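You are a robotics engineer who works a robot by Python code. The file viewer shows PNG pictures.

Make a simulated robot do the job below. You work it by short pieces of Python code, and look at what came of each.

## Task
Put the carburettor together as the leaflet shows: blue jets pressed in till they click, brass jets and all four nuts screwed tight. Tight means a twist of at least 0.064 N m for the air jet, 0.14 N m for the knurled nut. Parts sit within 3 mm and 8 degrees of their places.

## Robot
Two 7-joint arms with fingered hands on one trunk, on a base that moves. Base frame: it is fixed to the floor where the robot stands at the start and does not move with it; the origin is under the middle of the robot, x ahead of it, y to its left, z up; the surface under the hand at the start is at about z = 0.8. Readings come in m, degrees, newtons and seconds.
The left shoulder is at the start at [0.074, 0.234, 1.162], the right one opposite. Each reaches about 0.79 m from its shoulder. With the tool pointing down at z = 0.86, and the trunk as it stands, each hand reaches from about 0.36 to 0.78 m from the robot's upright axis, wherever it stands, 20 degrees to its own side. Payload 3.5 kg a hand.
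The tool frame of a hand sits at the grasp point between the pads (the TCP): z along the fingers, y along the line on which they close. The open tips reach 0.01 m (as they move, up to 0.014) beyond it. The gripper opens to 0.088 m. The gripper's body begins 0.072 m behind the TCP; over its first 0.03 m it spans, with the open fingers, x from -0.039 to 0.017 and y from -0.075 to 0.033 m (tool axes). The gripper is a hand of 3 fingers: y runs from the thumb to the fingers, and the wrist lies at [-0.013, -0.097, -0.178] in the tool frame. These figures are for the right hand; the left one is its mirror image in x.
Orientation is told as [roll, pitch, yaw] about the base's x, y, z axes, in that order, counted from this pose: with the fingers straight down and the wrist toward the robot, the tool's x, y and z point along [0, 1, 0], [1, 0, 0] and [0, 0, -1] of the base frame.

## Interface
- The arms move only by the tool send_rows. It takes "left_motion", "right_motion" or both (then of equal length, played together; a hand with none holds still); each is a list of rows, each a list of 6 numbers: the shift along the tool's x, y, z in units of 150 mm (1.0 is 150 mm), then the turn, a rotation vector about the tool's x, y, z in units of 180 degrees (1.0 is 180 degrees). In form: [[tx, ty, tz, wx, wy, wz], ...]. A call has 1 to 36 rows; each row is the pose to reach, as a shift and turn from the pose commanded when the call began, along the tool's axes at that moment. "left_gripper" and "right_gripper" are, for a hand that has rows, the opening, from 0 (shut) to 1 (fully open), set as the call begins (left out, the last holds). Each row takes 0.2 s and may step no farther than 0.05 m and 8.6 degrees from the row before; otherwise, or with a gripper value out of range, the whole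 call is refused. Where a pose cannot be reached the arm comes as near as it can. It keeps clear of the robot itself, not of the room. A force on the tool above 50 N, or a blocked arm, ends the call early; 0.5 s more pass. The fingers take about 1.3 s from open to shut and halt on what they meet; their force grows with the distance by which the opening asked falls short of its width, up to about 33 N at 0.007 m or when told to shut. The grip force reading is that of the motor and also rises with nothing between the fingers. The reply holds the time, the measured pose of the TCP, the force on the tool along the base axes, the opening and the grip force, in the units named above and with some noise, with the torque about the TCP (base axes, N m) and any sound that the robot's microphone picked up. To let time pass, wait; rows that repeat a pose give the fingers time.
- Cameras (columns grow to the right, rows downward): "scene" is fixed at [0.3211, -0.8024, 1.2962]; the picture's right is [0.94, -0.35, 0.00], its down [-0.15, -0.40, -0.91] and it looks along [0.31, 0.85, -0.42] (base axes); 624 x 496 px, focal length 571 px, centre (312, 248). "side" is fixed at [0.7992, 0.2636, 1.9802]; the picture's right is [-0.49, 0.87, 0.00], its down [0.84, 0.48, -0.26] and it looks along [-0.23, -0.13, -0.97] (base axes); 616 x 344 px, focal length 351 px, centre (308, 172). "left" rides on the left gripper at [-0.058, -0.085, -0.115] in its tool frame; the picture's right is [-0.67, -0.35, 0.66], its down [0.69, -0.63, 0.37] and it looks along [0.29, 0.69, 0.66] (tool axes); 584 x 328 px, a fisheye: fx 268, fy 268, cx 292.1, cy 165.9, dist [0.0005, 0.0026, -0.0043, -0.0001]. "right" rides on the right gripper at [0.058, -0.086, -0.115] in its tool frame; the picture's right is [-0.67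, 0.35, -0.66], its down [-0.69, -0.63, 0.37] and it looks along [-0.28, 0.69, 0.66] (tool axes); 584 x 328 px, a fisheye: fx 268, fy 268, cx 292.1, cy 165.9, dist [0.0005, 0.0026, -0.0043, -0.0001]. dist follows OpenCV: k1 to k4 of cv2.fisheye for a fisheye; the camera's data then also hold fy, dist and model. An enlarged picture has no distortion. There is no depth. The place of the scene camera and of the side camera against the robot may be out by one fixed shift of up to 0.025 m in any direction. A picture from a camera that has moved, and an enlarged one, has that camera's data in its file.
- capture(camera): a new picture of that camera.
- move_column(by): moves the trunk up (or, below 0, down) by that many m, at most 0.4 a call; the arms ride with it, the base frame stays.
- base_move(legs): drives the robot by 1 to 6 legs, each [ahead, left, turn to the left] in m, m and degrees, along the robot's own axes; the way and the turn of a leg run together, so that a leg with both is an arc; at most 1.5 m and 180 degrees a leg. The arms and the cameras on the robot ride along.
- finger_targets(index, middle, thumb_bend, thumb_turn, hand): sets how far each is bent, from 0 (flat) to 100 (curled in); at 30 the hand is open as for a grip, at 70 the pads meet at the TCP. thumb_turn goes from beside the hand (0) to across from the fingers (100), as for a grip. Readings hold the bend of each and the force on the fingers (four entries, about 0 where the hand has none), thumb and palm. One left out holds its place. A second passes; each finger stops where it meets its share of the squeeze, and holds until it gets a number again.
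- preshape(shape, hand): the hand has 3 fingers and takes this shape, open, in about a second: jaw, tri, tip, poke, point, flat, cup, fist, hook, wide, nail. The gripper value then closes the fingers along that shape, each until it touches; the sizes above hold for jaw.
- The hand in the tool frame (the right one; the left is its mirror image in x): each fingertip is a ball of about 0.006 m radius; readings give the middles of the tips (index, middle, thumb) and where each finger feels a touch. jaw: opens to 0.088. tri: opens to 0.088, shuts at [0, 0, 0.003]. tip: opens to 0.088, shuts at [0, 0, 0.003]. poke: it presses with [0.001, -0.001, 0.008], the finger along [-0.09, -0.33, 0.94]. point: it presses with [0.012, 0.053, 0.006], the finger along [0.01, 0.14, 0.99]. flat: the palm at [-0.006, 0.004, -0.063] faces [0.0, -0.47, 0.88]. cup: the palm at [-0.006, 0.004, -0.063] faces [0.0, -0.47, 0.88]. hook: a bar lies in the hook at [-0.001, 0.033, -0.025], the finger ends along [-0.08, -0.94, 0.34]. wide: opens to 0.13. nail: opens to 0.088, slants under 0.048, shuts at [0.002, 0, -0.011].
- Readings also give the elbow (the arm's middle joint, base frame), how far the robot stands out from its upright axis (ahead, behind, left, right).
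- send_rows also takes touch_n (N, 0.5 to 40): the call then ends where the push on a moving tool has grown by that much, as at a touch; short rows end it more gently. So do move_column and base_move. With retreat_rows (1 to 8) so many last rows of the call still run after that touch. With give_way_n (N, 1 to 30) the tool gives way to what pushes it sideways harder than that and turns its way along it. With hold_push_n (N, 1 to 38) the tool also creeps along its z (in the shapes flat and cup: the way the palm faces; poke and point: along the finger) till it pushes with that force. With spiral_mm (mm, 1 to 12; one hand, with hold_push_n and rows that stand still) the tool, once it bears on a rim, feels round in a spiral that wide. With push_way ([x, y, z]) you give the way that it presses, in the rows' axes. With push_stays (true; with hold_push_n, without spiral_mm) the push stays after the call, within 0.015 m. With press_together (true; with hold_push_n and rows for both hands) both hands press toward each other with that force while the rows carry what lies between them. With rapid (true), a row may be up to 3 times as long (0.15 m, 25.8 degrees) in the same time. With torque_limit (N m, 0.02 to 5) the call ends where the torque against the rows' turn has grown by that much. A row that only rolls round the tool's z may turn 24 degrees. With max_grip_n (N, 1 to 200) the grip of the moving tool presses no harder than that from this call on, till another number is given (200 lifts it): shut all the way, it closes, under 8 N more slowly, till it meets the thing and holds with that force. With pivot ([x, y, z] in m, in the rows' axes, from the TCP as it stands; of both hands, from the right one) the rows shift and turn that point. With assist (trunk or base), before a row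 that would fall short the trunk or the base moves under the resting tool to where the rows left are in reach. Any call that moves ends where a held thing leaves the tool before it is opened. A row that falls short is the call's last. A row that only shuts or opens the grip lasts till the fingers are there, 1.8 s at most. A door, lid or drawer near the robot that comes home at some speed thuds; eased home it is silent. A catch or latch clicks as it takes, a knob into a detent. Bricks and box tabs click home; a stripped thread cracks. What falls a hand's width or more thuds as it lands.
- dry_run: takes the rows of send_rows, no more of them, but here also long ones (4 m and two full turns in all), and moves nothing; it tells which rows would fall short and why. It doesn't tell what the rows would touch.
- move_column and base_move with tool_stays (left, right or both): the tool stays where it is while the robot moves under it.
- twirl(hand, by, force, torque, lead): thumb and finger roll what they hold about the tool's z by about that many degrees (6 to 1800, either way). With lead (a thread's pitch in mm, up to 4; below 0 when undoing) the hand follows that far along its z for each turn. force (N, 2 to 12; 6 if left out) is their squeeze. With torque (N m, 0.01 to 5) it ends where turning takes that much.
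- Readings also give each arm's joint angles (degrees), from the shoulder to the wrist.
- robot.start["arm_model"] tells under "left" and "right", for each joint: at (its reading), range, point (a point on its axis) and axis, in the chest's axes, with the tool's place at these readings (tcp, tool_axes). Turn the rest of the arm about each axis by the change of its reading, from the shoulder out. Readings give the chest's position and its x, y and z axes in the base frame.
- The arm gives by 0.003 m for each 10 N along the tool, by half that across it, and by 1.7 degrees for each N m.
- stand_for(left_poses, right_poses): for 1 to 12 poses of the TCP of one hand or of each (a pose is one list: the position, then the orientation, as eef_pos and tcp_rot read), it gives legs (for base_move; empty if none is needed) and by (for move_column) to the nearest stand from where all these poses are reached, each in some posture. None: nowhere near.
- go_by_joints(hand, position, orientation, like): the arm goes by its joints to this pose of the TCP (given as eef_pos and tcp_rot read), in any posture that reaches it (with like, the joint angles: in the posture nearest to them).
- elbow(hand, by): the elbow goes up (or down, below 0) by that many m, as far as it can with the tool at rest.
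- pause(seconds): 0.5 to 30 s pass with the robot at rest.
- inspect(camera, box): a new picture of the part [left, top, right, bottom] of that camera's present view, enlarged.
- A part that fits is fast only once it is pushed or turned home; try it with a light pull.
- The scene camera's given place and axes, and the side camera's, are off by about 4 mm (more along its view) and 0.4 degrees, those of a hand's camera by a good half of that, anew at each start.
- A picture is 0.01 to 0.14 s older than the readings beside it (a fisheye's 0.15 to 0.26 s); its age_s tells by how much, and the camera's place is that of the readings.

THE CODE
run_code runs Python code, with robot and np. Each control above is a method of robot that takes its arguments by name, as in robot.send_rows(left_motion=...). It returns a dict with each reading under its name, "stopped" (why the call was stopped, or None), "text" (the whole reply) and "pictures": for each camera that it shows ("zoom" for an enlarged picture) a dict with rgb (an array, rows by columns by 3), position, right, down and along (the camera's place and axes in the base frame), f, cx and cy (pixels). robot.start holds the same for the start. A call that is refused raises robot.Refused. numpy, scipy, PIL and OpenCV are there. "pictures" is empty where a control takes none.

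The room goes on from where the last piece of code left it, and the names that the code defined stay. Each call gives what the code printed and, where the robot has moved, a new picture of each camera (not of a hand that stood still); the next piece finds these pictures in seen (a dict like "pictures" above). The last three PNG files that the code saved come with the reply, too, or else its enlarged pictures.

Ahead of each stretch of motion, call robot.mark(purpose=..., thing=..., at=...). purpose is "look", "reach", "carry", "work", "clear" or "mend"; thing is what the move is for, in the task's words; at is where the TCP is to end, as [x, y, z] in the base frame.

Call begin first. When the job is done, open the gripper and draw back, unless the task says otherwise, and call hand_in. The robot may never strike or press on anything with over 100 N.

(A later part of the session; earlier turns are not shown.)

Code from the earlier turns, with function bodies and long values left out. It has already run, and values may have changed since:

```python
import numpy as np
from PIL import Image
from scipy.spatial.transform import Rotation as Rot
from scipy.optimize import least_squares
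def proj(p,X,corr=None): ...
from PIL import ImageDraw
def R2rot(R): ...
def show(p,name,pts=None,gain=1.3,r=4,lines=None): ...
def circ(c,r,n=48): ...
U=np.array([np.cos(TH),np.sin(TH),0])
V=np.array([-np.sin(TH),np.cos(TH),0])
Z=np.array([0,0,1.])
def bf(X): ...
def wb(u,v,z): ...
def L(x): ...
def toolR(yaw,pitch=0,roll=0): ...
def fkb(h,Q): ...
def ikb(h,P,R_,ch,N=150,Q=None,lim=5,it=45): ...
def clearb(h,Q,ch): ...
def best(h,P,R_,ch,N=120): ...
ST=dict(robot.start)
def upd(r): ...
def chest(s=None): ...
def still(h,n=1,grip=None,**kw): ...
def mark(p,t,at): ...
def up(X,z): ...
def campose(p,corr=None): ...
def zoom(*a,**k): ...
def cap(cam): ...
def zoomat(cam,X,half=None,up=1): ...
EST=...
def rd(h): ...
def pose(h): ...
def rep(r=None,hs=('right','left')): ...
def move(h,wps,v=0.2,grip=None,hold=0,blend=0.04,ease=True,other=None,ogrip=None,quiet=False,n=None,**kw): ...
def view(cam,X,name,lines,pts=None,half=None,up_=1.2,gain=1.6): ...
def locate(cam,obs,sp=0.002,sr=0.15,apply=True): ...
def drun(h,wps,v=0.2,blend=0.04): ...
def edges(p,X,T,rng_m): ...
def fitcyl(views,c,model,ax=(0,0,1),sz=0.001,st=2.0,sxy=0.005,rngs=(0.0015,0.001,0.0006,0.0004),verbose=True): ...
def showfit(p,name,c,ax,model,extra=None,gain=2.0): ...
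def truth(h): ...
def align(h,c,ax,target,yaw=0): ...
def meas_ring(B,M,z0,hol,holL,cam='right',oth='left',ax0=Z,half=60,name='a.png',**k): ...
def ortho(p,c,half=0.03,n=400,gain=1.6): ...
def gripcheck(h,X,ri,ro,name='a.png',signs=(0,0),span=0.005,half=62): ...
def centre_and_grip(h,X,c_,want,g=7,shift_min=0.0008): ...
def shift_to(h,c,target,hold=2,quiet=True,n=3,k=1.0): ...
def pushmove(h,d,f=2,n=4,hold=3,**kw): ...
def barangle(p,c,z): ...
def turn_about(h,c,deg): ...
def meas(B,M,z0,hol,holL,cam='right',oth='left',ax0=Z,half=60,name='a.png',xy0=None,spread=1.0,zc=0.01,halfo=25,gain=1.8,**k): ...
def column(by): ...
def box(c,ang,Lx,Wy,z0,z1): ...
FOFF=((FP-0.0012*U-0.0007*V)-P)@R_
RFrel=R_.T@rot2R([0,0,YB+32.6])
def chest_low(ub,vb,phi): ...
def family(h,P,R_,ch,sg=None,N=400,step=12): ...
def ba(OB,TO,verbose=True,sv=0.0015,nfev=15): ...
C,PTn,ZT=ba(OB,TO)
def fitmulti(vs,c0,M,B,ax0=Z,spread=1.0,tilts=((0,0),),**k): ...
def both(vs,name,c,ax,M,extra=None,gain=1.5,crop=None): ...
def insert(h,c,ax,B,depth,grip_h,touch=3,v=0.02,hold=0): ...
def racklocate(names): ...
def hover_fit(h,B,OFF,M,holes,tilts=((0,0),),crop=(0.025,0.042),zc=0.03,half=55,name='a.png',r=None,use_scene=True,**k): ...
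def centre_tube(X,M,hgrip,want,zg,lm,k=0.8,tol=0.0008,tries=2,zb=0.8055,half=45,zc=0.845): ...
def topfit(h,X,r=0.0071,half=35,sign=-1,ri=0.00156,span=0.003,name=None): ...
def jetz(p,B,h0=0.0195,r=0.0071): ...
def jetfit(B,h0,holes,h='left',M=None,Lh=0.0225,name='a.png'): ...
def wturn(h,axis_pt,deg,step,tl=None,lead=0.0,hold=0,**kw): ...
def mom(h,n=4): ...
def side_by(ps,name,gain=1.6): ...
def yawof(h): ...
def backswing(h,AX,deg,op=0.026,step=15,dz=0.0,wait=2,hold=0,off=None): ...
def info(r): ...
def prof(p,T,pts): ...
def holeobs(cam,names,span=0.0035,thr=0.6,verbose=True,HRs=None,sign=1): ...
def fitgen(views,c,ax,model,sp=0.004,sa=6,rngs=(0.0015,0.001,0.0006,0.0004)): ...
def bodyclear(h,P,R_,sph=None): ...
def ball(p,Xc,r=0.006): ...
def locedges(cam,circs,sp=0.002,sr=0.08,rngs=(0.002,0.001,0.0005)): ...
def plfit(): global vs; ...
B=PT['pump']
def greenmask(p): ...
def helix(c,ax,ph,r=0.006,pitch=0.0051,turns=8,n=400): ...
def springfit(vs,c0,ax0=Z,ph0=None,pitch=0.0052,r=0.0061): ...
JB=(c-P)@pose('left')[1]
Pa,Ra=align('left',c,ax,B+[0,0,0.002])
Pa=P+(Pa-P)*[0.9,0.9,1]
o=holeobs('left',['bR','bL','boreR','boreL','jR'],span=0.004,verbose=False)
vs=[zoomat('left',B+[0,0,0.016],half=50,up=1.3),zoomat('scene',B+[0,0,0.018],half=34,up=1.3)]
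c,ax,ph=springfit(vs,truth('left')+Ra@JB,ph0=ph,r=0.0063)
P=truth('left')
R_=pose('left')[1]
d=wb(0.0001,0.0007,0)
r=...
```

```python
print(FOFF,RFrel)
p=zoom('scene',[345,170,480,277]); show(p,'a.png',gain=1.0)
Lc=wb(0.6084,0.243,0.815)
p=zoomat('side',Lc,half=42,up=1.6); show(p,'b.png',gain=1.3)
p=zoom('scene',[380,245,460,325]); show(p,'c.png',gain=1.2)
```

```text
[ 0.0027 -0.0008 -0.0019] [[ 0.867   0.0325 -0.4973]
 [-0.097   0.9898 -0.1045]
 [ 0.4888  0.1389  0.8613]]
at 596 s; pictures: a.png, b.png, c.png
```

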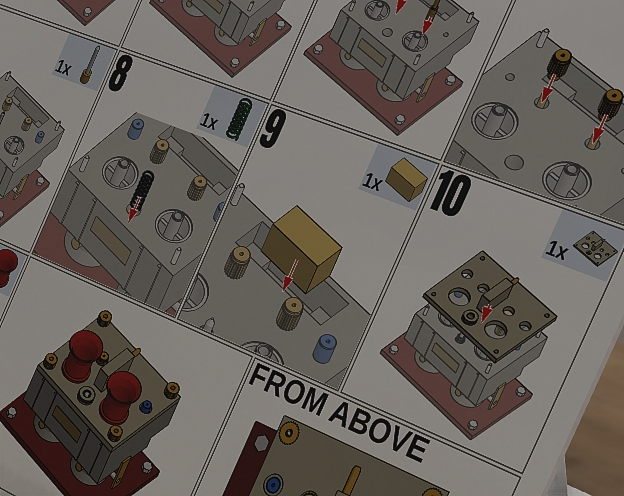

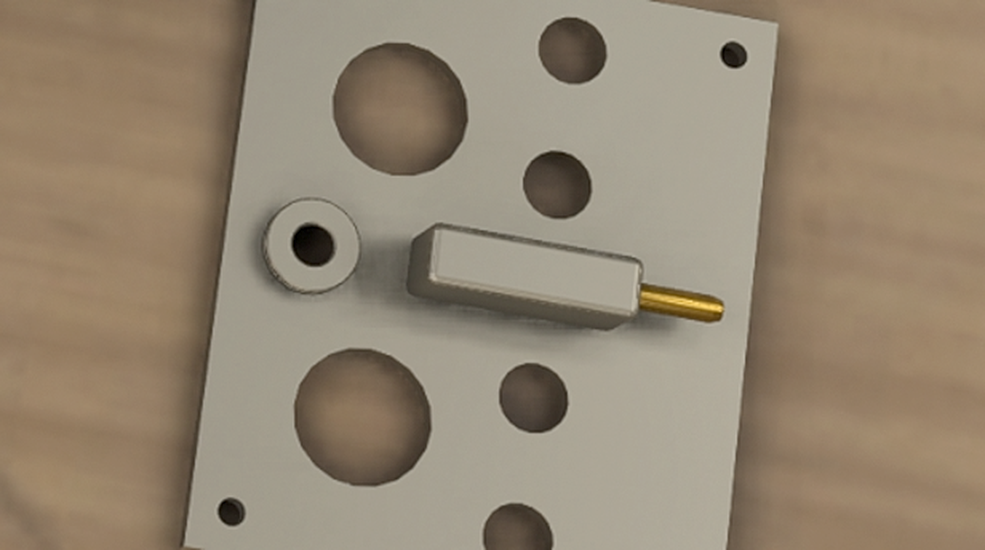

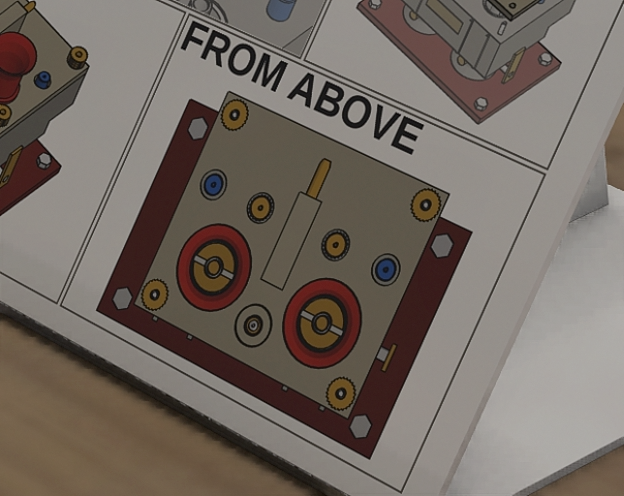

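```python
ch=chest(); Rf=toolR(-5.6,6,30); Cc=wb(0.533,-0.0096,ZT)
print('EST right',bf(pose('right')[0]),R2rot(pose('right')[1]),ST['right_tcp_rot'],ST['right_eef_pos'],pose('right')[0])
print('now'); family('right',*rd('right'),ch)
print('place'); family('right',up(Cc,0.925),Rf,ch)
print('lid pick'); 
for yw in (0,180): print(yw,best('left',wb(0.6084,0.243,0.83),toolR(yw),ch))
print('lid place',best('left',wb(0.479,-0.0096,0.93),toolR(-90),ch))
print('right lid pick'); 
for yw in (0,180): print(yw,best('right',wb(0.6084,0.243,0.83),toolR(yw),ch))
drun('right',[(wb(0.40,-0.25,1.0),Rf,0.05),(up(Cc,0.96),Rf)])
```

```text
EST right [ 0.2218 -0.4905  1.0196] [27.3  -6.65 -5.05] [27.2, -6.6, -4.8] [0.3695, -0.3928, 1.02] [ 0.3696 -0.3913  1.0196]
now
  swivel 20 [ 29. 145. -94. 108.  34.  54.  76.] elbow [-0.01 -0.34  1.36] tb 0.227
  swivel 33 [  47.  147. -100.  108.   19.   46.   91.] elbow [-0.05 -0.35  1.34] tb 0.227
  swivel 91 [-66.  59.  68. 107. -74.  57. 159.] elbow [-0.17 -0.38  1.16] tb 0.227
  swivel 109 [-49.  54.  70. 107. -94.  74. 162.] elbow [-0.15 -0.38  1.08] tb 0.223
  swivel 136 [ -25.   47.   75.  108. -122.  105.  153.] elbow [-0.09 -0.38  0.99] tb 0.129
  swivel 165 [  -0.   42.   83.  108. -164.  145.  125.] elbow [ 0.01 -0.36  0.94] tb 0.075
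  swivel 20 [  30.  145.  -94.  108. -118.  -54.  -75.] elbow [-0.01 -0.34  1.36] tb 0.227
  swivel 35 [  49.  147. -101.  108. -140.  -45.  -64.] elbow [-0.06 -0.35  1.34] tb 0.227
  swivel 91 [-66.  59.  68. 107. 136. -57.  10.] elbow [-0.17 -0.38  1.16] tb 0.227
  swivel 117 [-42.  51.  71. 107. 126. -82.  28.] elbow [-0.14 -0.38  1.06] tb 0.193
  swivel 140 [ -22.   46.   76.  108.  124. -109.   41.] elbow [-0.08 -0.37  0.98] tb 0.119
  swivel 164 [  -2.   42.   83.  108.  131. -143.   59.] elbow [ 0.   -0.37  0.94] tb 0.076
place
  swivel 26 [ 126.   45. -147.  112.  164.   35.    1.] elbow [ 0.31 -0.21  1.31] tb 0.132
  swivel 69 [  92.   65.  -99.  113. -163.   44.  -69.] elbow [ 0.29 -0.32  1.19] tb 0.132
  swivel 90 [  68.   63.  -68.  113. -159.   56.  -95.] elbow [ 0.27 -0.34  1.11] tb 0.132
  swivel 116 [  48.   50.  -39.  112. -164.   71. -122.] elbow [ 0.24 -0.32  1.01] tb 0.131
  swivel 26 [ 126.   45. -147.  112.    1.  -35. -161.] elbow [ 0.31 -0.21  1.31] tb 0.132
  swivel 42 [ 117.   56. -132.  112.   18.  -35.  170.] elbow [ 0.3  -0.26  1.27] tb 0.132
  swivel 65 [  96.   64. -104.  113.   37.  -42.  139.] elbow [ 0.29 -0.32  1.2 ] tb 0.132
  swivel 93 [ 66.  62. -64. 113.  51. -57. 112.] elbow [ 0.27 -0.34  1.09] tb 0.132
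  swivel 116 [ 48.  50. -39. 112.  56. -71.  97.] elbow [ 0.24 -0.32  1.01] tb 0.132
  swivel 142 [ 37.  32. -19. 111.  55. -87.  83.] elbow [ 0.22 -0.26  0.93] tb 0.067
  swivel 165 [ 34.  12.  -4. 111.  51. -98.  68.] elbow [ 0.2  -0.18  0.89] tb 0.025
lid pick
0  | [  85.   42.  -91.   77. -143.   57. -123.] lf 0.226 (0.226..0.226) tb 0.036 mg 21 elz 1.12 | [ 48.  -3.   6.  75.  19. -91.  34.] lf 0.226 (0.226..0.226) tb 0.036 mg 20 elz 0.92
180 none
lid place  | [ 91.  22. -74.  71. -93.  63. 132.] lf 0.201 (0.201..0.201) tb 0.136 mg 40 elz 1.13 | [ 99.  24. -87.  71. 132. -53. -21.] lf 0.201 (0.201..0.201) tb 0.136 mg 32 elz 1.17
right lid pick
0 none
180 none
17 rows: right hand would fall short: row 11, 12, 13, 14, 15, 16, 17 (row 11: joint 5, 7 at its end (1 is at the shoulder); short by 0.022 m and 1.0 degrees; another posture of the arm reaches the last pose; with assist the robot looks for a place from which the rows are in reach)
leaflet clearance 0.138 at [ 0.533 -0.01   0.96 ] part 0 wrist-shoulder 0.298 0.395
at 596 s; pictures: scene, side
```

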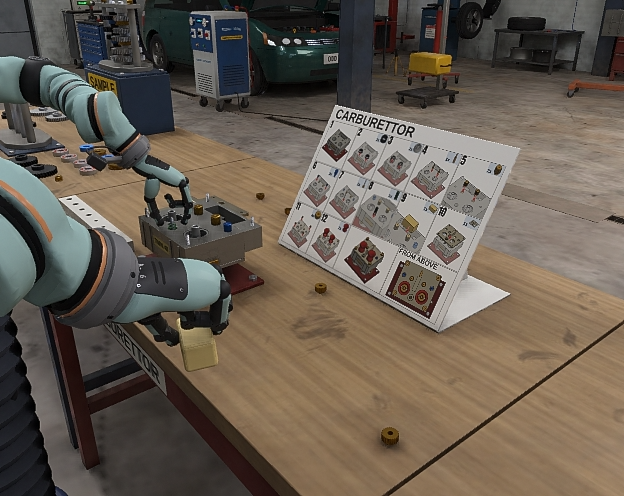

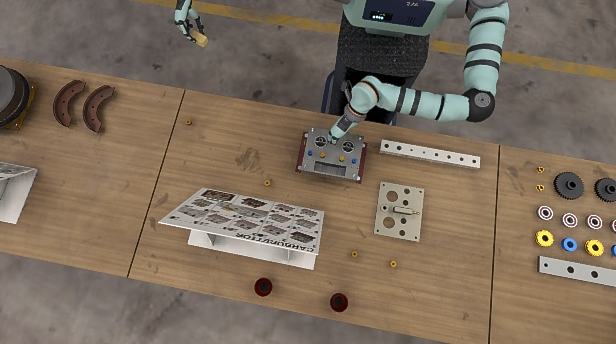

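```python
q0=np.array(ST['right_joint angles'])
def simj(h,q0,q1,ch,n=13):
    Q=q0+(q1-q0)*np.linspace(0,1,n)[:,None]; p,r,pts,_=fkb(h,Q); p=p@ch[1].T+ch[0]; r=ch[1]@r
    dl,dt,el=clearb(h,Q,ch)
    for i in range(n): print('  ',bf(p[i]).round(3),'z axis',bf(r[i][:,2]).round(2),'leaf',dl[i].round(2),'table',dt[i].round(2),'elbow',bf(el[i]).round(2))
for S in (wb(0.40,-0.22,1.03),wb(0.50,-0.06,1.0)):
    Q=ikb('right',S,Rf,ch,300); Q=Q[Q[:,5]<0]; q1=Q[np.abs(Q-[66,62,-60,113,51,-57,112]).max(1).argmin()]; print(bf(S),q1.round(0)); simj('right',q0,q1,ch)
```

```text
[ 0.4  -0.22  1.03] [ 87. 121. -90. 134.  94. -24.  60.]
   [ 0.217 -0.491  1.021] z axis [ 0.28  0.38 -0.88] leaf 0.45 table 0.21 elbow [-0.15 -0.38  1.07]
   [ 0.302 -0.401  1.029] z axis [ 0.3   0.55 -0.78] leaf 0.38 table 0.19 elbow [-0.1  -0.4   1.05]
   [ 0.355 -0.311  1.056] z axis [ 0.27  0.7  -0.66] leaf 0.35 table 0.18 elbow [-0.05 -0.42  1.04]
   [ 0.384 -0.232  1.088] z axis [ 0.21  0.81 -0.56] leaf 0.35 table 0.19 elbow [ 0.01 -0.43  1.05]
   [ 0.399 -0.169  1.117] z axis [ 0.15  0.87 -0.47] leaf 0.36 table 0.2 elbow [ 0.05 -0.43  1.07]
   [ 0.409 -0.122  1.136] z axis [ 0.11  0.9  -0.42] leaf 0.36 table 0.23 elbow [ 0.08 -0.44  1.09]
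   [ 0.421 -0.091  1.142] z axis [ 0.12  0.9  -0.42] leaf 0.35 table 0.26 elbow [ 0.11 -0.44  1.12]
   [ 0.436 -0.078  1.136] z axis [ 0.16  0.87 -0.47] leaf 0.33 table 0.28 elbow [ 0.12 -0.43  1.16]
   [ 0.45  -0.085  1.121] z axis [ 0.22  0.8  -0.56] leaf 0.31 table 0.28 elbow [ 0.12 -0.43  1.19]
   [ 0.459 -0.111  1.1  ] z axis [ 0.27  0.7  -0.66] leaf 0.29 table 0.28 elbow [ 0.11 -0.43  1.22]
   [ 0.456 -0.151  1.077] z axis [ 0.28  0.59 -0.75] leaf 0.27 table 0.27 elbow [ 0.09 -0.42  1.24]
   [ 0.436 -0.192  1.053] z axis [ 0.24  0.51 -0.83] leaf 0.27 table 0.25 elbow [ 0.06 -0.42  1.25]
   [ 0.4  -0.22  1.03] z axis [ 0.14  0.49 -0.86] leaf 0.29 table 0.24 elbow [ 0.03 -0.42  1.25]
[ 0.5  -0.06  1.  ] [ 68.  78. -59. 124.  66. -57. 108.]
   [ 0.217 -0.491  1.021] z axis [ 0.28  0.38 -0.88] leaf 0.45 table 0.21 elbow [-0.15 -0.38  1.07]
   [ 0.291 -0.433  1.027] z axis [ 0.39  0.52 -0.76] leaf 0.39 table 0.18 elbow [-0.11 -0.39  1.04]
   [ 0.35  -0.372  1.049] z axis [ 0.45  0.65 -0.61] leaf 0.35 table 0.16 elbow [-0.07 -0.4   1.02]
   [ 0.396 -0.316  1.079] z axis [ 0.48  0.76 -0.44] leaf 0.33 table 0.15 elbow [-0.03 -0.41  1.01]
   [ 0.432 -0.266  1.11 ] z axis [ 0.47  0.84 -0.28] leaf 0.32 table 0.14 elbow [ 0.01 -0.41  1.  ]
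   [ 0.461 -0.221  1.135] z axis [ 0.45  0.88 -0.16] leaf 0.31 table 0.14 elbow [ 0.05 -0.41  1.01]
   [ 0.487 -0.179  1.15 ] z axis [ 0.44  0.89 -0.1 ] leaf 0.29 table 0.15 elbow [ 0.09 -0.41  1.01]
   [ 0.51  -0.138  1.152] z axis [ 0.44  0.89 -0.11] leaf 0.27 table 0.17 elbow [ 0.12 -0.41  1.03]
   [ 0.526 -0.1    1.14 ] z axis [ 0.43  0.88 -0.19] leaf 0.25 table 0.19 elbow [ 0.15 -0.41  1.05]
   [ 0.535 -0.069  1.114] z axis [ 0.41  0.85 -0.33] leaf 0.22 table 0.21 elbow [ 0.18 -0.4   1.07]
   [ 0.534 -0.05   1.078] z axis [ 0.36  0.78 -0.51] leaf 0.2 table 0.24 elbow [ 0.2 -0.4  1.1]
   [ 0.522 -0.046  1.038] z axis [ 0.27  0.66 -0.7 ] leaf 0.19 table 0.23 elbow [ 0.21 -0.39  1.12]
   [ 0.5  -0.06  1.  ] z axis [ 0.14  0.49 -0.86] leaf 0.19 table 0.21 elbow [ 0.22 -0.39  1.15]
at 596 s; pictures: none, as the robot has not moved
```

```python
print(ST['left_joint angles'])
for nm,Pq,Rq in [('pick',wb(0.6084,0.249,0.83),toolR(0)),('pick pitch10',wb(0.6084,0.249,0.83),toolR(0,12)),('place',wb(0.485,-0.0096,0.93),toolR(-90)),('place pitch10',wb(0.485,-0.0096,0.93),toolR(-90,12))]:
    print(nm); family('left',Pq,Rq,ch,sg=-1)
pd=zoomat('side',Lc,half=42,up=1.6); ps=zoomat('scene',wb(0.6084,0.27,0.83),half=30,up=1.4); show(ps,'a.png',gain=1.4)
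pl=cap('left'); show(pl,'b.png')
```

```text
[88.6, 23.1, -76.8, 101.2, 71.2, -84.6, 96.2]
pick
  swivel 17 [ 114.   26. -147.   76.   71.  -19.  112.] elbow [0.34 0.34 1.23] tb 0.036
  swivel 43 [ 103.   37. -124.   77.   72.  -36.   99.] elbow [0.34 0.4  1.19] tb 0.036
  swivel 69 [ 88.  42. -97.  77.  68. -53.  89.] elbow [0.33 0.44 1.14] tb 0.036
  swivel 97 [ 71.  40. -69.  77.  62. -68.  80.] elbow [0.31 0.45 1.06] tb 0.036
  swivel 117 [ 61.  34. -49.  76.  55. -78.  72.] elbow [0.29 0.44 1.01] tb 0.036
  swivel 142 [ 52.  22. -27.  76.  44. -87.  59.] elbow [0.27 0.4  0.96] tb 0.036
  swivel 165 [ 48.   8.  -8.  76.  31. -91.  45.] elbow [0.25 0.35 0.93] tb 0.036
pick pitch10
  swivel 22 [ 112.   28. -144.   84.   36.  -36.  151.] elbow [0.34 0.35 1.22] tb 0.037
  swivel 45 [ 101.   39. -123.   85.   42.  -45.  128.] elbow [0.34 0.41 1.18] tb 0.037
  swivel 71 [ 85.  45. -97.  85.  44. -56. 109.] elbow [0.32 0.46 1.12] tb 0.037
  swivel 92 [ 70.  44. -74.  85.  42. -64.  95.] elbow [0.3  0.47 1.06] tb 0.037
  swivel 116 [ 56.  37. -51.  85.  38. -71.  79.] elbow [0.27 0.46 1.  ] tb 0.037
  swivel 141 [ 46.  24. -29.  84.  30. -77.  62.] elbow [0.24 0.42 0.94] tb 0.037
  swivel 164 [ 40.   9. -11.  84.  21. -78.  44.] elbow [0.22 0.36 0.9 ] tb 0.037
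place
  swivel 22 [ 125.   13. -134.   68. -150.  -40.  -73.] elbow [0.32 0.25 1.27] tb 0.136
  swivel 50 [ 113.   21. -110.   68.  164.  -41.  -44.] elbow [0.34 0.3  1.22] tb 0.136
  swivel 71 [102.  23. -92.  69. 139. -50. -27.] elbow [0.35 0.32 1.18] tb 0.136
  swivel 91 [ 92.  22. -75.  69. 123. -62. -17.] elbow [0.35 0.33 1.13] tb 0.136
  swivel 117 [ 80.  15. -53.  68. 107. -81.  -9.] elbow [0.33 0.32 1.07] tb 0.136
  swivel 139 [ 72.   7. -35.  68.  96. -96.  -6.] elbow [0.31 0.29 1.03] tb 0.136
  swivel 165 [  66.   -6.  -14.   67.   83. -114.   -6.] elbow [0.28 0.24 1.  ] tb 0.133
place pitch10
  swivel 22 [ 123.   16. -136.   73. -124.  -40.  -99.] elbow [0.32 0.27 1.26] tb 0.137
  swivel 44 [ 113.   24. -118.   73. -164.  -32.  -78.] elbow [0.34 0.31 1.23] tb 0.137
  swivel 67 [101.  28. -97.  73. 156. -36. -49.] elbow [0.35 0.35 1.18] tb 0.137
  swivel 93 [ 87.  27. -74.  73. 127. -50. -28.] elbow [0.34 0.36 1.11] tb 0.137
  swivel 116 [ 76.  21. -55.  73. 111. -66. -19.] elbow [0.33 0.35 1.06] tb 0.137
  swivel 143 [ 66.   9. -32.  72.  98. -87. -14.] elbow [0.3  0.32 1.  ] tb 0.137
  swivel 160 [  61.    0.  -19.   72.   90. -100.  -13.] elbow [0.28 0.28 0.98] tb 0.115
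at 596 s; pictures: a.png, b.png
```

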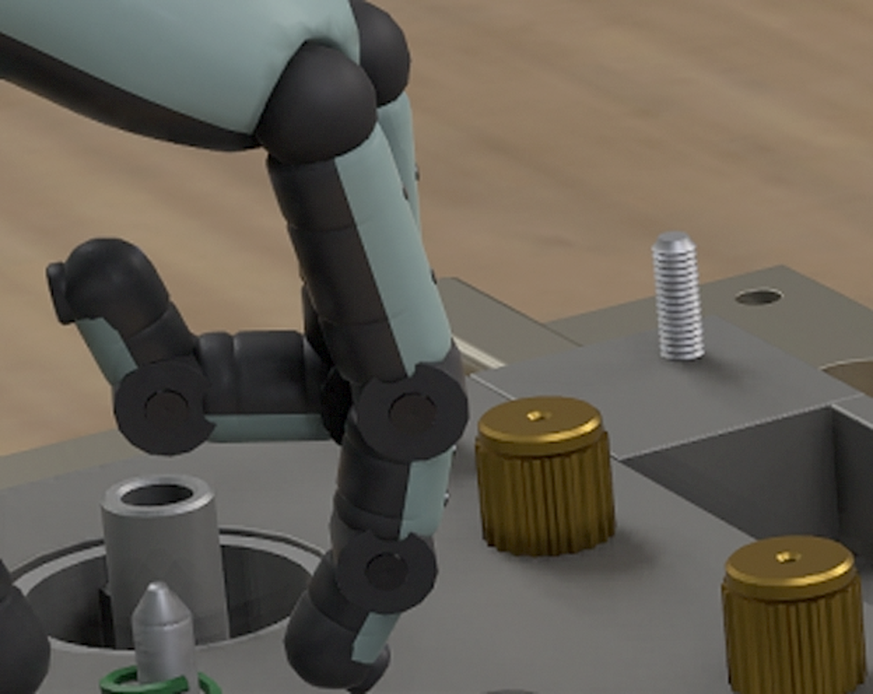

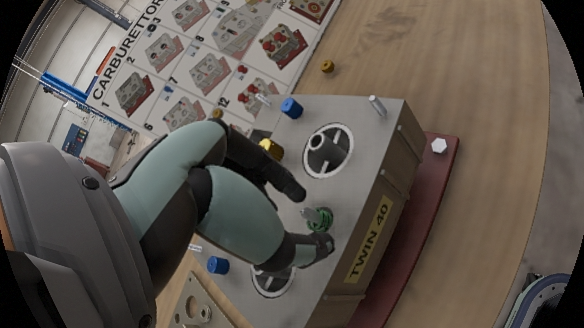

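```python
P,R_=pose('left'); R0_=toolR(0); H=wb(0.6084,0.249,0.895)
wps=[(up(P,0.975),R_,0.03),(wb(0.57,0.2,0.96),toolR(-5),0.05),(H,R0_)]
mark('reach','lid',wb(0.6084,0.249,0.835))
r=move('left',wps,v=0.22)
r=upd(robot.preshape(shape='jaw',hand='left')); rep(r,('left',))
ch=chest(); S=up(Cc,0.975)-Rf@(FOFF*[1,1,0])
Q=ikb('right',S,Rf,ch,300); Q=Q[Q[:,5]<0]; q1=Q[np.abs(Q-[72,64,-70,116,51,-55,115]).max(1).argmin()]; print(q1.round(0)); simj('right',np.array(ST['right_joint angles']),q1,ch,n=7)
```

```text
> right_touch: [[0.0009, 0.0135, 0.0029], -, [0.0008, -0.015, 0.0028]]
  > stops so far: 1
L t=599.0 est [0.6084 0.249  0.895 ] rd-est [-0.3  2.1 -3.2] [-0.5 -0.2  0.1] F [0.7, 0.0, 0.0] M [0.0, -0.05, -0.01] open 0.0291 gf 0.0 ff [0.0, 0.0, 0.0, 0.1, 0.0, 0.0] q [ 79  46 -71  84  71 -73  82] elz 1.11
  > right_touch: [[0.0013, 0.0137, 0.0026], -, [0.0005, -0.0147, 0.0027]]
  > stops so far: 1
L t=599.9 est [0.6084 0.249  0.895 ] rd-est [-0.3  1.9 -3. ] [-0.4 -0.3  0.1] F [1.2, -0.4, -0.1] M [0.0, 0.01, -0.02] open 0.0801 gf 0.1 ff [0.0, 0.0, 0.0, 0.0, 0.0, 0.1] q [ 79  46 -71  84  71 -73  83] elz 1.11
[ 79.  68. -73. 116.  58. -55. 116.]
   [ 0.219 -0.492  1.022] z axis [ 0.28  0.38 -0.88] leaf 0.45 table 0.21 elbow [-0.15 -0.38  1.07]
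   [ 0.356 -0.376  1.033] z axis [ 0.45  0.67 -0.59] leaf 0.34 table 0.15 elbow [-0.07 -0.4   1.01]
   [ 0.448 -0.262  1.084] z axis [ 0.45  0.86 -0.24] leaf 0.29 table 0.12 elbow [ 0.02 -0.4   0.99]
   [ 0.511 -0.158  1.121] z axis [ 0.39  0.92 -0.06] leaf 0.26 table 0.13 elbow [ 0.11 -0.39  0.99]
   [ 0.55  -0.058  1.111] z axis [ 0.35  0.92 -0.15] leaf 0.21 table 0.17 elbow [ 0.19 -0.38  1.03]
   [0.556 0.005 1.05 ] z axis [ 0.29  0.83 -0.49] leaf 0.17 table 0.22 elbow [ 0.24 -0.36  1.09]
   [ 0.534 -0.012  0.974] z axis [ 0.14  0.49 -0.86] leaf 0.14 table 0.18 elbow [ 0.27 -0.35  1.15]
at 600 s; pictures: scene, left, side
```

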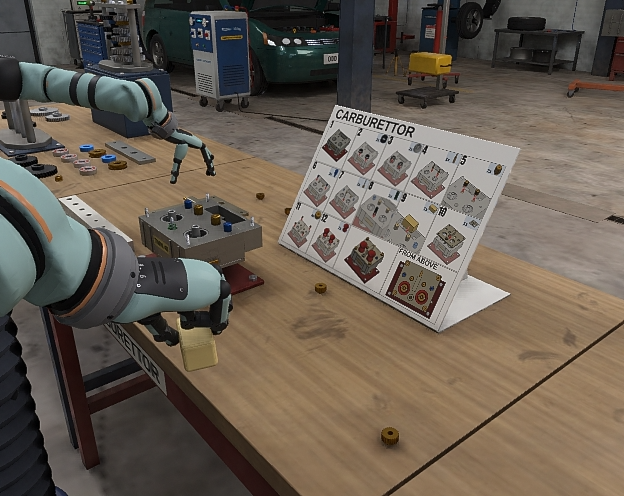

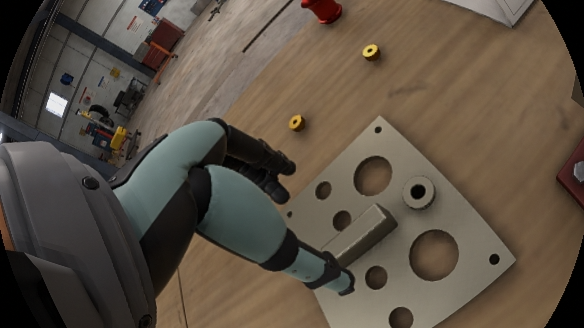

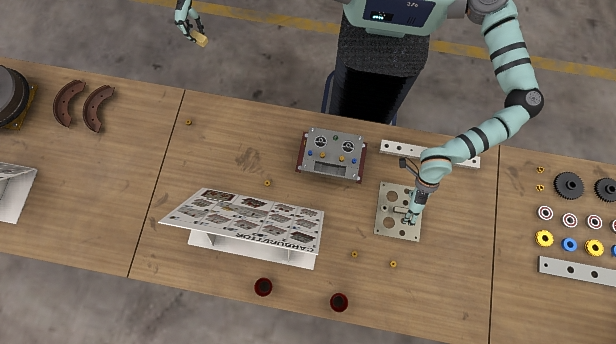

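```python
S=up(Cc,0.995)-Rf@(FOFF*[1,1,0])
Q=ikb('right',S,Rf,ch,300); Q=Q[Q[:,5]<0]; q1=Q[np.abs(Q-[76,68,-70,117,55,-55,115]).max(1).argmin()]; print(q1.round(0))
mark('carry','float',up(S,0.915))
r=upd(robot.go_by_joints(hand='right',position=L(S),orientation=L(R2rot(Rf)),like=L(q1))); EST['right']=(S,Rf); rep(r,('right',)); info(r)
Fc=S+Rf@FOFF
vs=[zoomat('right',Fc,half=70,up=1.2),zoomat('scene',Fc,half=40,up=1.2),zoomat('side',Fc,half=24,up=1.2)]
for p,n in zip(vs,'abc'): show(p,n+'.png',lines=box(Fc,90,0.051,0.028,Fc[2]-0.023,Fc[2]),gain=1.4)
```

```text
[ 83.  69. -75. 116.  61. -55. 116.]
Traceback (most recent call last):
  File "code214", line 4, in <module>
    r=upd(robot.go_by_joints(hand='right',position=L(S),orientation=L(R2rot(Rf)),like=L(q1))); EST['right']=(S,Rf); rep(r,('right',)); info(r)
          ~~~~~~~~~~~~~~~~~~^^^^^^^^^^^^^^^^^^^^^^^^^^^^^^^^^^^^^^^^^^^^^^^^^^^^^^^^^^^^^^^^
Refused: it found no way there; nothing moved
at 600 s; pictures: scene, side
```

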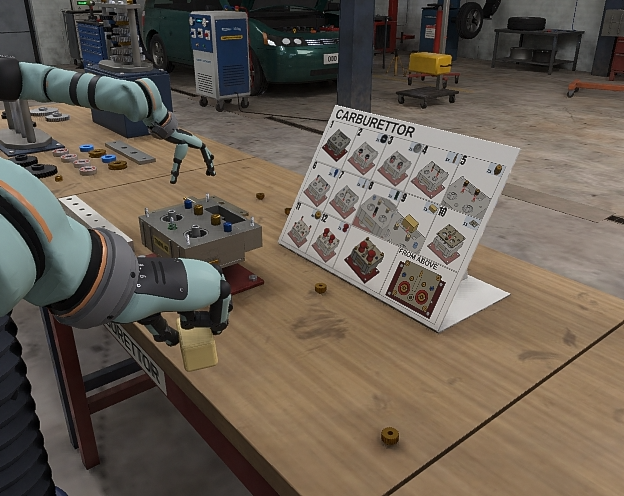

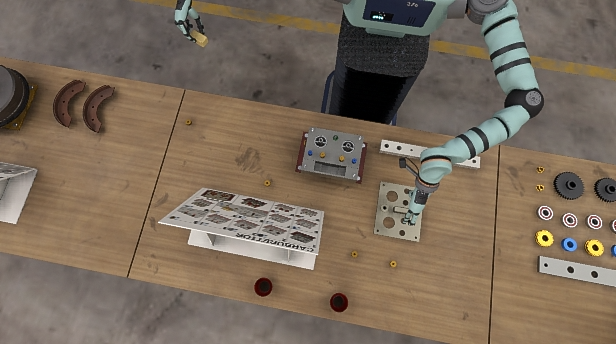

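```python
ch=chest(); q0=np.array(ST['right_joint angles']); cands=[]
def swing(h,q0,q1,ch,n=21):
    Q=q0+(q1-q0)*np.linspace(0,1,n)[:,None]; p,r,pts,_=fkb(h,Q); p=p@ch[1].T+ch[0]; dl,dt,el=clearb(h,Q,ch)
    d=(p[-1]-p[0]); t=np.clip((p-p[0])@d/(d@d),0,1); dev=np.linalg.norm(p-p[0]-t[:,None]*d,axis=1).max()
    return dev,min(p[0,2],p[-1,2])-p[:,2].min(),dl.min(),dt.min(),(ch[1]@r)[:,2,2].max()
for S in (wb(0.533,-0.0096,0.995),wb(0.50,-0.08,1.03),wb(0.46,-0.16,1.03),wb(0.42,-0.25,1.03),wb(0.38,-0.33,1.03),wb(0.32,-0.42,1.03)):
    Q=ikb('right',S,Rf,ch,300)
    for sg in (-1,1):
        Qs=Q[np.sign(Q[:,5])==sg]
        if not len(Qs): continue
        for i in np.argsort(np.abs(Qs-q0).sum(1))[[0,len(Qs)//2]]:
            print(bf(S).round(2),Qs[i].round(0),np.round(swing('right',q0,Qs[i],ch),2))
```

```text
[ 0.53 -0.01  1.  ] [ 54.  51. -34. 115.  67. -82. 100.] [0.19 0.   0.14 0.1  0.01]
[ 0.53 -0.01  1.  ] [ 93.  70. -88. 116.  58. -50. 122.] [ 0.14  0.    0.16  0.12 -0.05]
[ 0.53 -0.01  1.  ] [ 43.   0.   8. 114. 152. 120. 167.] [ 0.21  0.09  0.13 -0.    0.64]
[ 0.53 -0.01  1.  ] [  69.   64.  -56.  116. -151.   66. -107.] [ 0.14  0.08  0.15  0.1  -0.07]
[ 0.5  -0.08  1.03] [-42. 142.  41. 116.  54. -20. 125.] [ 0.15  0.    0.2   0.21 -0.59]
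[ 0.5  -0.08  1.03] [  41.   19.    9.  122.   79. -129.   85.] [0.2  0.01 0.17 0.03 0.09]
[ 0.5  -0.08  1.03] [ -61.  135.   65.  115. -130.   31.  -86.] [ 0.2   0.    0.2   0.21 -0.02]
[ 0.5  -0.08  1.03] [  41.   50.  -10.  122. -159.   97. -147.] [ 0.13  0.09  0.19  0.1  -0.09]
[ 0.46 -0.16  1.03] [-16. 138.   6. 123.   1.  -6. 167.] [ 0.05  0.    0.24  0.21 -0.72]
[ 0.46 -0.16  1.03] [  32.   31.   20.  127.   94. -126.   83.] [0.21 0.   0.21 0.05 0.11]
[ 0.46 -0.16  1.03] [ -53.  119.   54.  121. -116.   26. -106.] [ 0.16  0.    0.24  0.21 -0.02]
[ 0.46 -0.16  1.03] [  57.  102.  -51.  128. -120.   38. -113.] [ 0.1   0.05  0.22  0.16 -0.03]
[ 0.42 -0.25  1.03] [-51. 100.  53. 120. 106. -32.  49.] [ 0.19  0.    0.27  0.21 -0.38]
[ 0.42 -0.25  1.03] [  33.   24.   44.  125.  122. -159.   89.] [0.22 0.   0.26 0.03 0.23]
[ 0.42 -0.25  1.03] [  21.   39.   35.  124. -159.  124.  167.] [ 0.06  0.05  0.27  0.06 -0.86]
[ 0.42 -0.25  1.03] [  2. 142. -26. 123.  63.  20.  85.] [ 0.12  0.    0.27  0.21 -0.58]
[ 0.38 -0.33  1.03] [-44.  84.  51. 114. 123. -49.  29.] [ 0.2   0.    0.3   0.21 -0.29]
[ 0.38 -0.33  1.03] [  36.  133.  -61.  118. -158.  -26.  -47.] [0.15 0.05 0.19 0.17 0.19]
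[ 0.38 -0.33  1.03] [   5.   51.   45.  117. -134.  109.  167.] [ 0.03  0.02  0.31  0.1  -0.85]
[ 0.38 -0.33  1.03] [ 32. 134. -58. 118.  14.  26. 115.] [ 0.15  0.02  0.29  0.21 -0.71]
[ 0.32 -0.42  1.03] [-45.  73.  58. 103. 138. -67.  14.] [ 0.21  0.    0.35  0.21 -0.26]
[ 0.32 -0.42  1.03] [ 120.   49.  118.  105.  -34. -133.  -58.] [0.44 0.06 0.36 0.11 0.52]
[ 0.32 -0.42  1.03] [-26.  64.  56. 104. -99.  86. 158.] [ 0.01  0.    0.36  0.19 -0.86]
[ 0.32 -0.42  1.03] [  85.  137. -103.  106.  -31.   48.  131.] [ 0.22  0.04  0.26  0.19 -0.8 ]
at 600 s; pictures: none, as the robot has not moved
```

```python
done=False
for S,pref in [(wb(0.52,-0.04,1.03),[88,76,-80,120,62,-48,118]),(wb(0.50,-0.08,1.04),[85,88,-78,124,68,-45,110]),(wb(0.47,-0.14,1.05),[70,100,-62,128,75,-42,95]),(wb(0.46,-0.16,1.03),[-16,138,6,123,30,-10,140])]:
    Q=ikb('right',S,Rf,ch,400); Q=Q[Q[:,5]<0]; q1=Q[np.abs(Q-pref).max(1).argmin()]; sw=swing('right',q0,q1,ch); print(bf(S).round(2),q1.round(0),np.round(sw,2))
    if sw[2]<0.1 or sw[3]<0.08: continue
    try:
        r=upd(robot.go_by_joints(hand='right',position=L(S),orientation=L(R2rot(Rf)),like=L(q1))); EST['right']=(S,Rf); rep(r,('right',)); info(r); done=True; break
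    except robot.Refused as e: print('  refused',e)
```

```text
[ 0.52 -0.04  1.03] [ 92.  78. -81. 120.  67. -51. 113.] [ 0.14  0.    0.18  0.14 -0.07]
  refused it found no way there; nothing moved
[ 0.5  -0.08  1.04] [ 88.  86. -77. 124.  72. -48. 106.] [ 0.13  0.    0.21  0.15 -0.14]
  refused it found no way there; nothing moved
[ 0.47 -0.14  1.05] [ 71.  99. -60. 128.  82. -43.  90.] [ 0.13  0.    0.23  0.17 -0.22]
  refused it found no way there; nothing moved
[ 0.46 -0.16  1.03] [-17. 135.   9. 123.  36.  -7. 131.] [ 0.09  0.    0.24  0.21 -0.63]
  refused it found no way there; nothing moved
at 603 s; pictures: scene, side
```

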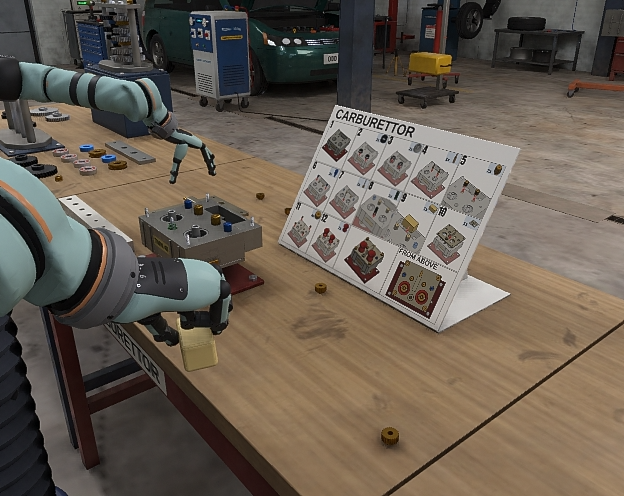

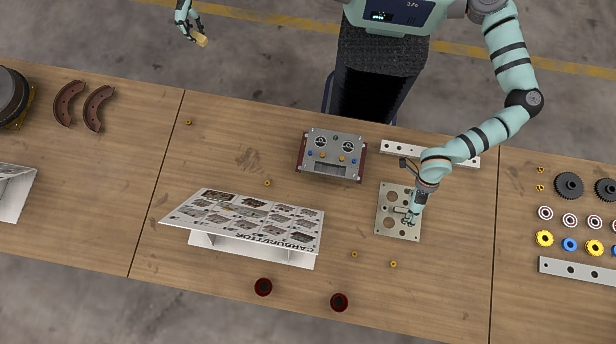

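```python
def jrows(h,qs,ch,n=30,end=None):
    qs=np.array(qs,float); seg=np.r_[0,np.cumsum(np.abs(np.diff(qs,axis=0)).max(1))]; s=np.linspace(0,seg[-1],n+1)
    Q=np.c_[[np.interp(s,seg,qs[:,k]) for k in range(7)]].T; p,r,_,_=fkb(h,Q); p=p@ch[1].T+ch[0]; r=ch[1]@r
    P0,R0=p[0],r[0]; out=list(zip(p[1:],r[1:]))+(end or [])
    return [L(np.r_[R0.T@(a-P0)/0.15,Rot.from_matrix(R0.T@b).as_rotvec()/np.pi]) for a,b in out],out
S=wb(0.533,-0.0096,0.995); Qs=ikb('right',S,Rf,ch,400)
for pref in ([93,70,-88,116,58,-50,122],[69,64,-56,116,62,-66,108],[54,51,-34,115,67,-82,100],[69,64,-56,116,-151,66,-107],[95,68,-95,116,-155,50,-75]):
    q1=Qs[np.abs(Qs-pref).max(1).argmin()]
    rows,out=jrows('right',[q0,q1],ch,n=32,end=[(up(S,0.93),Rf)])
    print(q1.round(0),robot.dry_run(right_motion=rows)['text'][:420],'\n')
```

```text
[ 93.  70. -87. 116.  58. -50. 121.] every row is in reach
right fingertips at the last pose, as now bent (base frame): [[0.524, 0.173, 0.924], [0.51, 0.135, 0.964], [0.489, 0.163, 0.922]] 

[ 70.  65. -58. 116.  65. -65. 110.] every row is in reach
right fingertips at the last pose, as now bent (base frame): [[0.524, 0.173, 0.924], [0.51, 0.135, 0.964], [0.489, 0.163, 0.922]] 

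[ 54.  52. -34. 115.  67. -82. 100.] every row is in reach
right fingertips at the last pose, as now bent (base frame): [[0.524, 0.173, 0.924], [0.51, 0.135, 0.964], [0.489, 0.163, 0.922]] 

[  69.   64.  -56.  116. -151.   66. -107.] right hand would fall short: row 17, 18, 19, 20, 21, 22, 23, 24, 25, 26, 27, 28, 29, 30, 31, 32, 33 (row 17: joint 5, 7 at its end (1 is at the shoulder); short by 0.017 m and 198.0 degrees; another posture of the arm reaches the last pose; with assist the robot looks for a place from which the rows are in reach)
right fingertips at the last pose, as now bent (base frame): [[0.524, 0.173, 0.924], [0.51, 0.135, 0.964] 

[ 100.   70.  -96.  116. -149.   46.  -79.] right hand would fall short: row 17 (row 17: joint 5, 7 at its end (1 is at the shoulder); short by 0.019 m and 230.0 degrees; another posture of the arm reaches the last pose; with assist the robot looks for a place from which the rows are in reach)
right fingertips at the last pose, as now bent (base frame): [[0.524, 0.173, 0.924], [0.51, 0.135, 0.964], [0.489, 0.163, 0.922]]
at 605 s; pictures: scene, side
```

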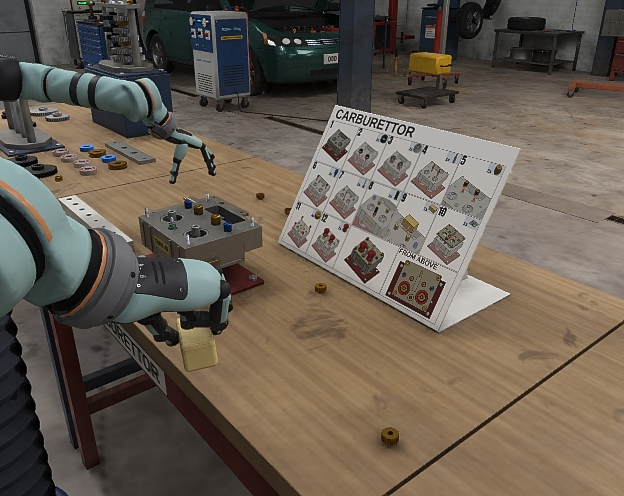

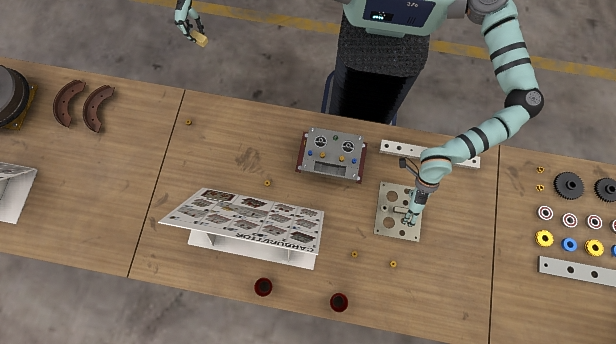

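```python
S=up(Cc,0.985)-Rf@(FOFF*[1,1,0]); Qs=ikb('right',S,Rf,ch,400); q1=Qs[np.abs(Qs-[90,69,-84,116,58,-51,120]).max(1).argmin()]
n=28; w=np.minimum(1,np.minimum(np.arange(1,n+1),np.arange(n,0,-1))/3.); s=np.r_[0,np.cumsum(w)/w.sum()]
Q=q0+(q1-q0)*s[:,None]; p,rr,_,_=fkb('right',Q); p=p@ch[1].T+ch[0]; rr=ch[1]@rr
P0,R0=pose('right')
# blend the model's small start and end errors out
p=p+(P0-p[0])*(1-s[:,None])+(S-p[-1])*s[:,None]
e0=Rot.from_matrix(R0@rr[0].T).as_rotvec(); e1=Rot.from_matrix(Rf@rr[-1].T).as_rotvec()
rr=np.array([Rot.from_rotvec(e0*(1-t)+e1*t).as_matrix()@m for t,m in zip(s,rr)])
rows=[L(np.r_[R0.T@(a-P0)/0.15,Rot.from_matrix(R0.T@b).as_rotvec()/np.pi]) for a,b in zip(p[1:],rr[1:])]
print(np.linalg.norm(np.diff(p,axis=0),axis=1).max(),max(np.degrees(Rot.from_matrix(rr[i].T@rr[i+1]).magnitude()) for i in range(n)))
t=robot.dry_run(right_motion=rows)['text']; print(t[:200])
if t.startswith('every'):
    mark('carry','float',up(S,0.915))
    r=upd(robot.send_rows(right_motion=rows+[rows[-1]]*2)); EST['right']=(S,Rf); rep(r,('right',)); info(r)
    Fc=S+Rf@FOFF
    vs=[zoomat('right',Fc,half=70,up=1.2),zoomat('scene',Fc,half=40,up=1.2),zoomat('side',Fc,half=24,up=1.2)]
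    for p_,n_ in zip(vs,'abc'): show(p_,n_+'.png',lines=box(Fc,90,0.051,0.028,Fc[2]-0.023,Fc[2]),gain=1.4)
```

```text
0.04528982508883035 8.49835830092817
every row is in reach
right fingertips at the last pose, as now bent (base frame): [[0.523, 0.166, 0.982], [0.509, 0.13, 1.022], [0.489, 0.158, 0.98]]
  > right_mean force: [0.18, -0.04, -0.31]
  > right_touch: [[-0.0008, 0.0115, 0.0024], -, [-0.0001, -0.0163, 0.0034]]
  > stops so far: 1
R t=614.1 est [ 0.5337 -0.0121  0.9837] rd-est [-1.6 -0.6 -1.3] [-0.3  0.2  0.1] F [0.0, 0.6, 0.1] M [-0.01, 0.01, 0.0] open 0.022 gf 7.2 ff [7.0, 0.1, 0.0, 0.1, 7.0, 0.1] q [ 101   70 -100  117   52  -44  128] elz 1.23
{'stopped': None, 'time': 614.1}
at 614 s; pictures: scene, right, side, a.png, b.png, c.png
```

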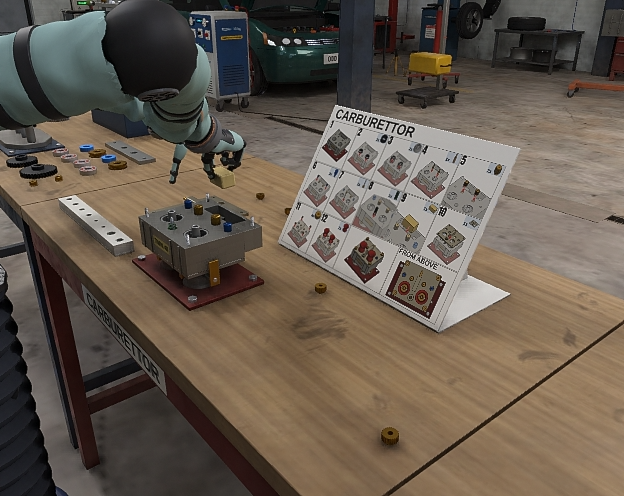

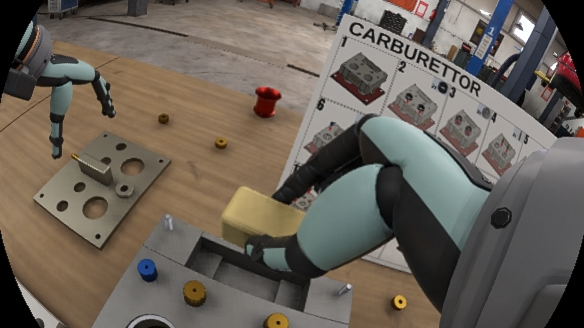

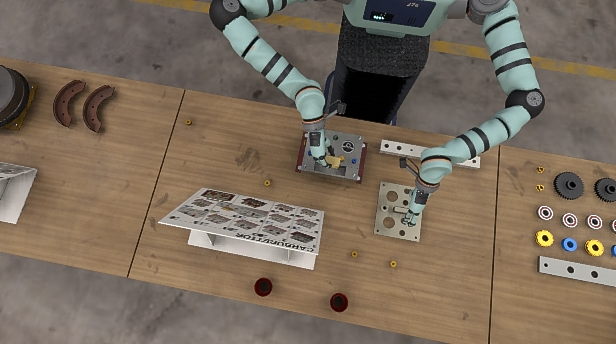

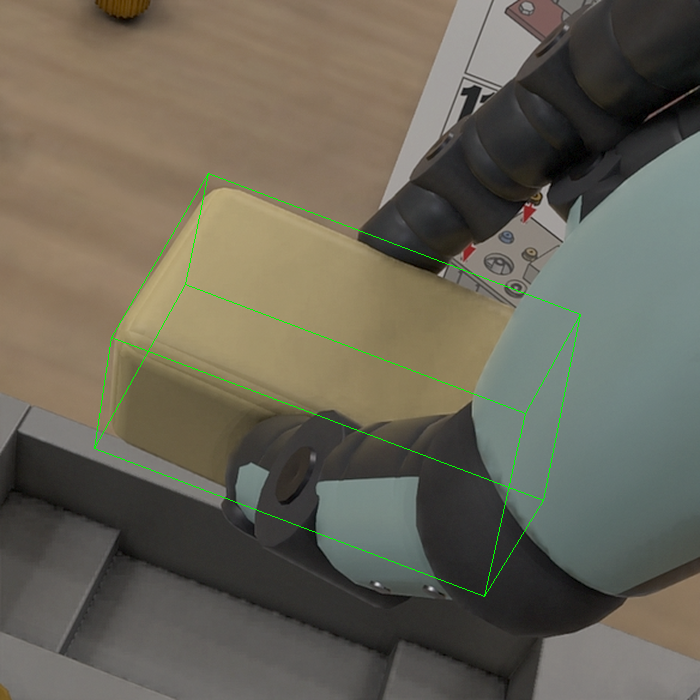

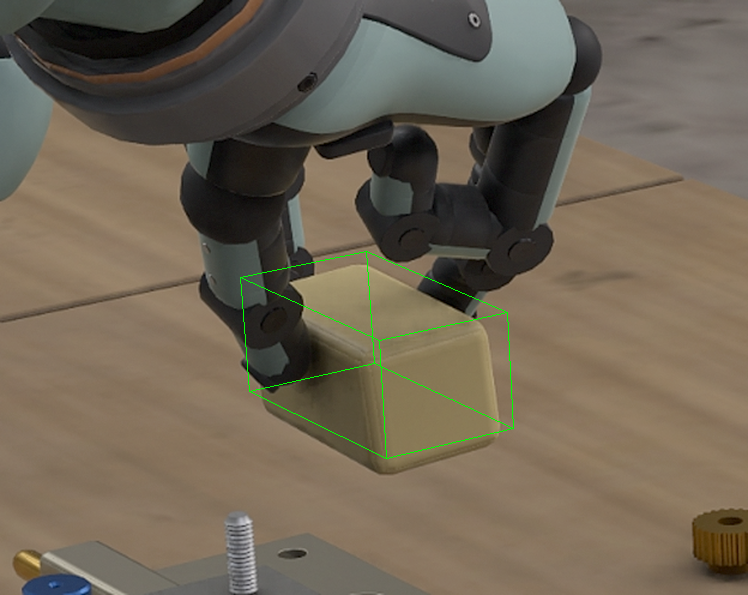

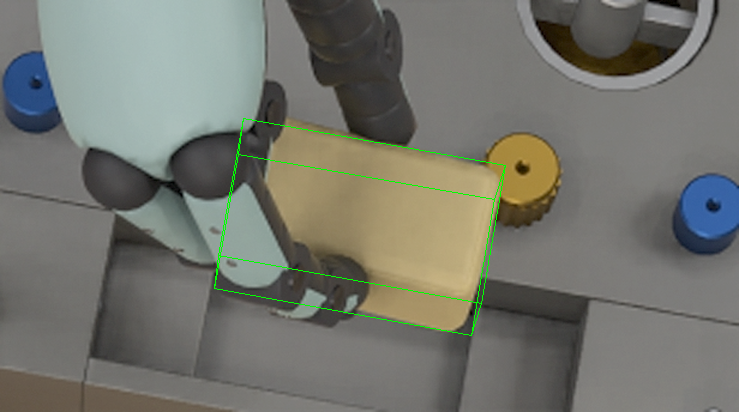

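```python
def boxsil(p,c,Rb,dims,r,n=14):
    t=campose(p)[1]; h=np.array(dims)/2-r; tl=(t-c)@Rb; X=[];T=[]
    for k in range(3):
        i,j=[a for a in range(3) if a!=k]
        for si in(-1,1):
            for sj in(-1,1):
                if (si*tl[i]>h[i])==(sj*tl[j]>h[j]): continue
                e=np.zeros(3); e[i]=si*h[i]; e[j]=sj*h[j]; d=tl-e; nn=np.zeros(3); nn[i]=-d[j]; nn[j]=d[i]; nn/=np.linalg.norm(nn)
                if nn@e<0: nn=-nn
                m=max(5,int(dims[k]/0.002))
                for s in np.linspace(-h[k]+0.001,h[k]-0.001,m): q=e+nn*r; q[k]=s; X.append(q); T.append(np.eye(3)[k])
    return np.array(X),np.array(T)
def fitbox(views,c,Rb,dims,r=0.0025,sp=0.004,sa=6,sd=0.0,rngs=(0.003,0.002,0.0012,0.0007,0.0004)):
    c=np.array(c,float); c0=c.copy(); dims=np.array(dims,float); d0=dims.copy(); R0=Rb.copy()
    for rg in rngs:
        data=[]
        for p in views:
            X,T=boxsil(p,c,Rb,dims,r); data.append((p,X,*edges(p,c+X@Rb.T,T@Rb.T,rg)))
        def g(x):
            Rm=Rot.from_rotvec(x[3:6]).as_matrix()@Rb; k=1+x[6:]/dims*(sd>0)
            a=np.concatenate([((proj(p,c+x[:3]+(X*k)@Rm.T)-E)*n).sum(1)/sc/max(0.00012,rg/6)*w for p,X,E,n,w,sc in data])
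            return np.r_[np.sign(a)*np.sqrt(np.log1p(a*a))*0.6,(c+x[:3]-c0)/sp,Rot.from_matrix(Rm@R0.T).as_rotvec()/np.radians(sa),(dims+x[6:]-d0)/max(sd,1e-5)]
        s=least_squares(g,np.zeros(9),x_scale=[1e-3]*3+[0.03]*3+[1e-3]*3,max_nfev=20); c=c+s.x[:3]; Rb=Rot.from_rotvec(s.x[3:6]).as_matrix()@Rb; dims=dims+s.x[6:]*(sd>0)
    return c,Rb,dims
RB=np.c_[U,V,Z]
def showbox(vs,c,Rb,dims,r=0.0025,extra=None,names='abc'):
    for p,n in zip(vs,names):
        X,_=boxsil(p,c,Rb,dims,r); im=Image.fromarray((255*(p['rgb']/255.)**(1/1.4)).astype(np.uint8)); d=ImageDraw.Draw(im)
        for u,v in proj(p,c+X@Rb.T): d.rectangle([u-1,v-1,u+0.5,v+0.5],fill=(255,0,255))
        for Ln in extra or []: d.line([tuple(x) for x in proj(p,np.array(Ln))],fill=(0,255,0))
        im.save(n+'.png')
o=holeobs('right',['bL','jL','jR','boreL','bR'],span=0.006,verbose=False); print(list(o)); x=locate('right',o,sr=0.12)
FD=[0.028,0.051,0.023]
cF,RF_,FD2=fitbox(vs,Fc-[0,0,0.0135]-0.001*U,RB,FD,sd=0.002); print('centre-pocket',bf(cF-Cc)*1000,'rot',np.degrees(bf(Rot.from_matrix(RF_@RB.T).as_rotvec())),FD2)
POCK=box(Cc,90,0.055,0.033,ZT,ZT)[:1]
showbox(vs,cF,RF_,FD2,extra=POCK)
```

```text
['bL', 'jL']
  locate right dpos(bench) [-2.6  -1.18 -0.99] drot [ 0.04 -0.02 -0.06] res mm 0.04
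centre-pocket [-1.6809 -1.4504 70.9861] rot [-0.306  -4.6397 -2.5758] [0.027  0.0503 0.025 ]
at 617 s; pictures: a.png, b.png, c.png
```

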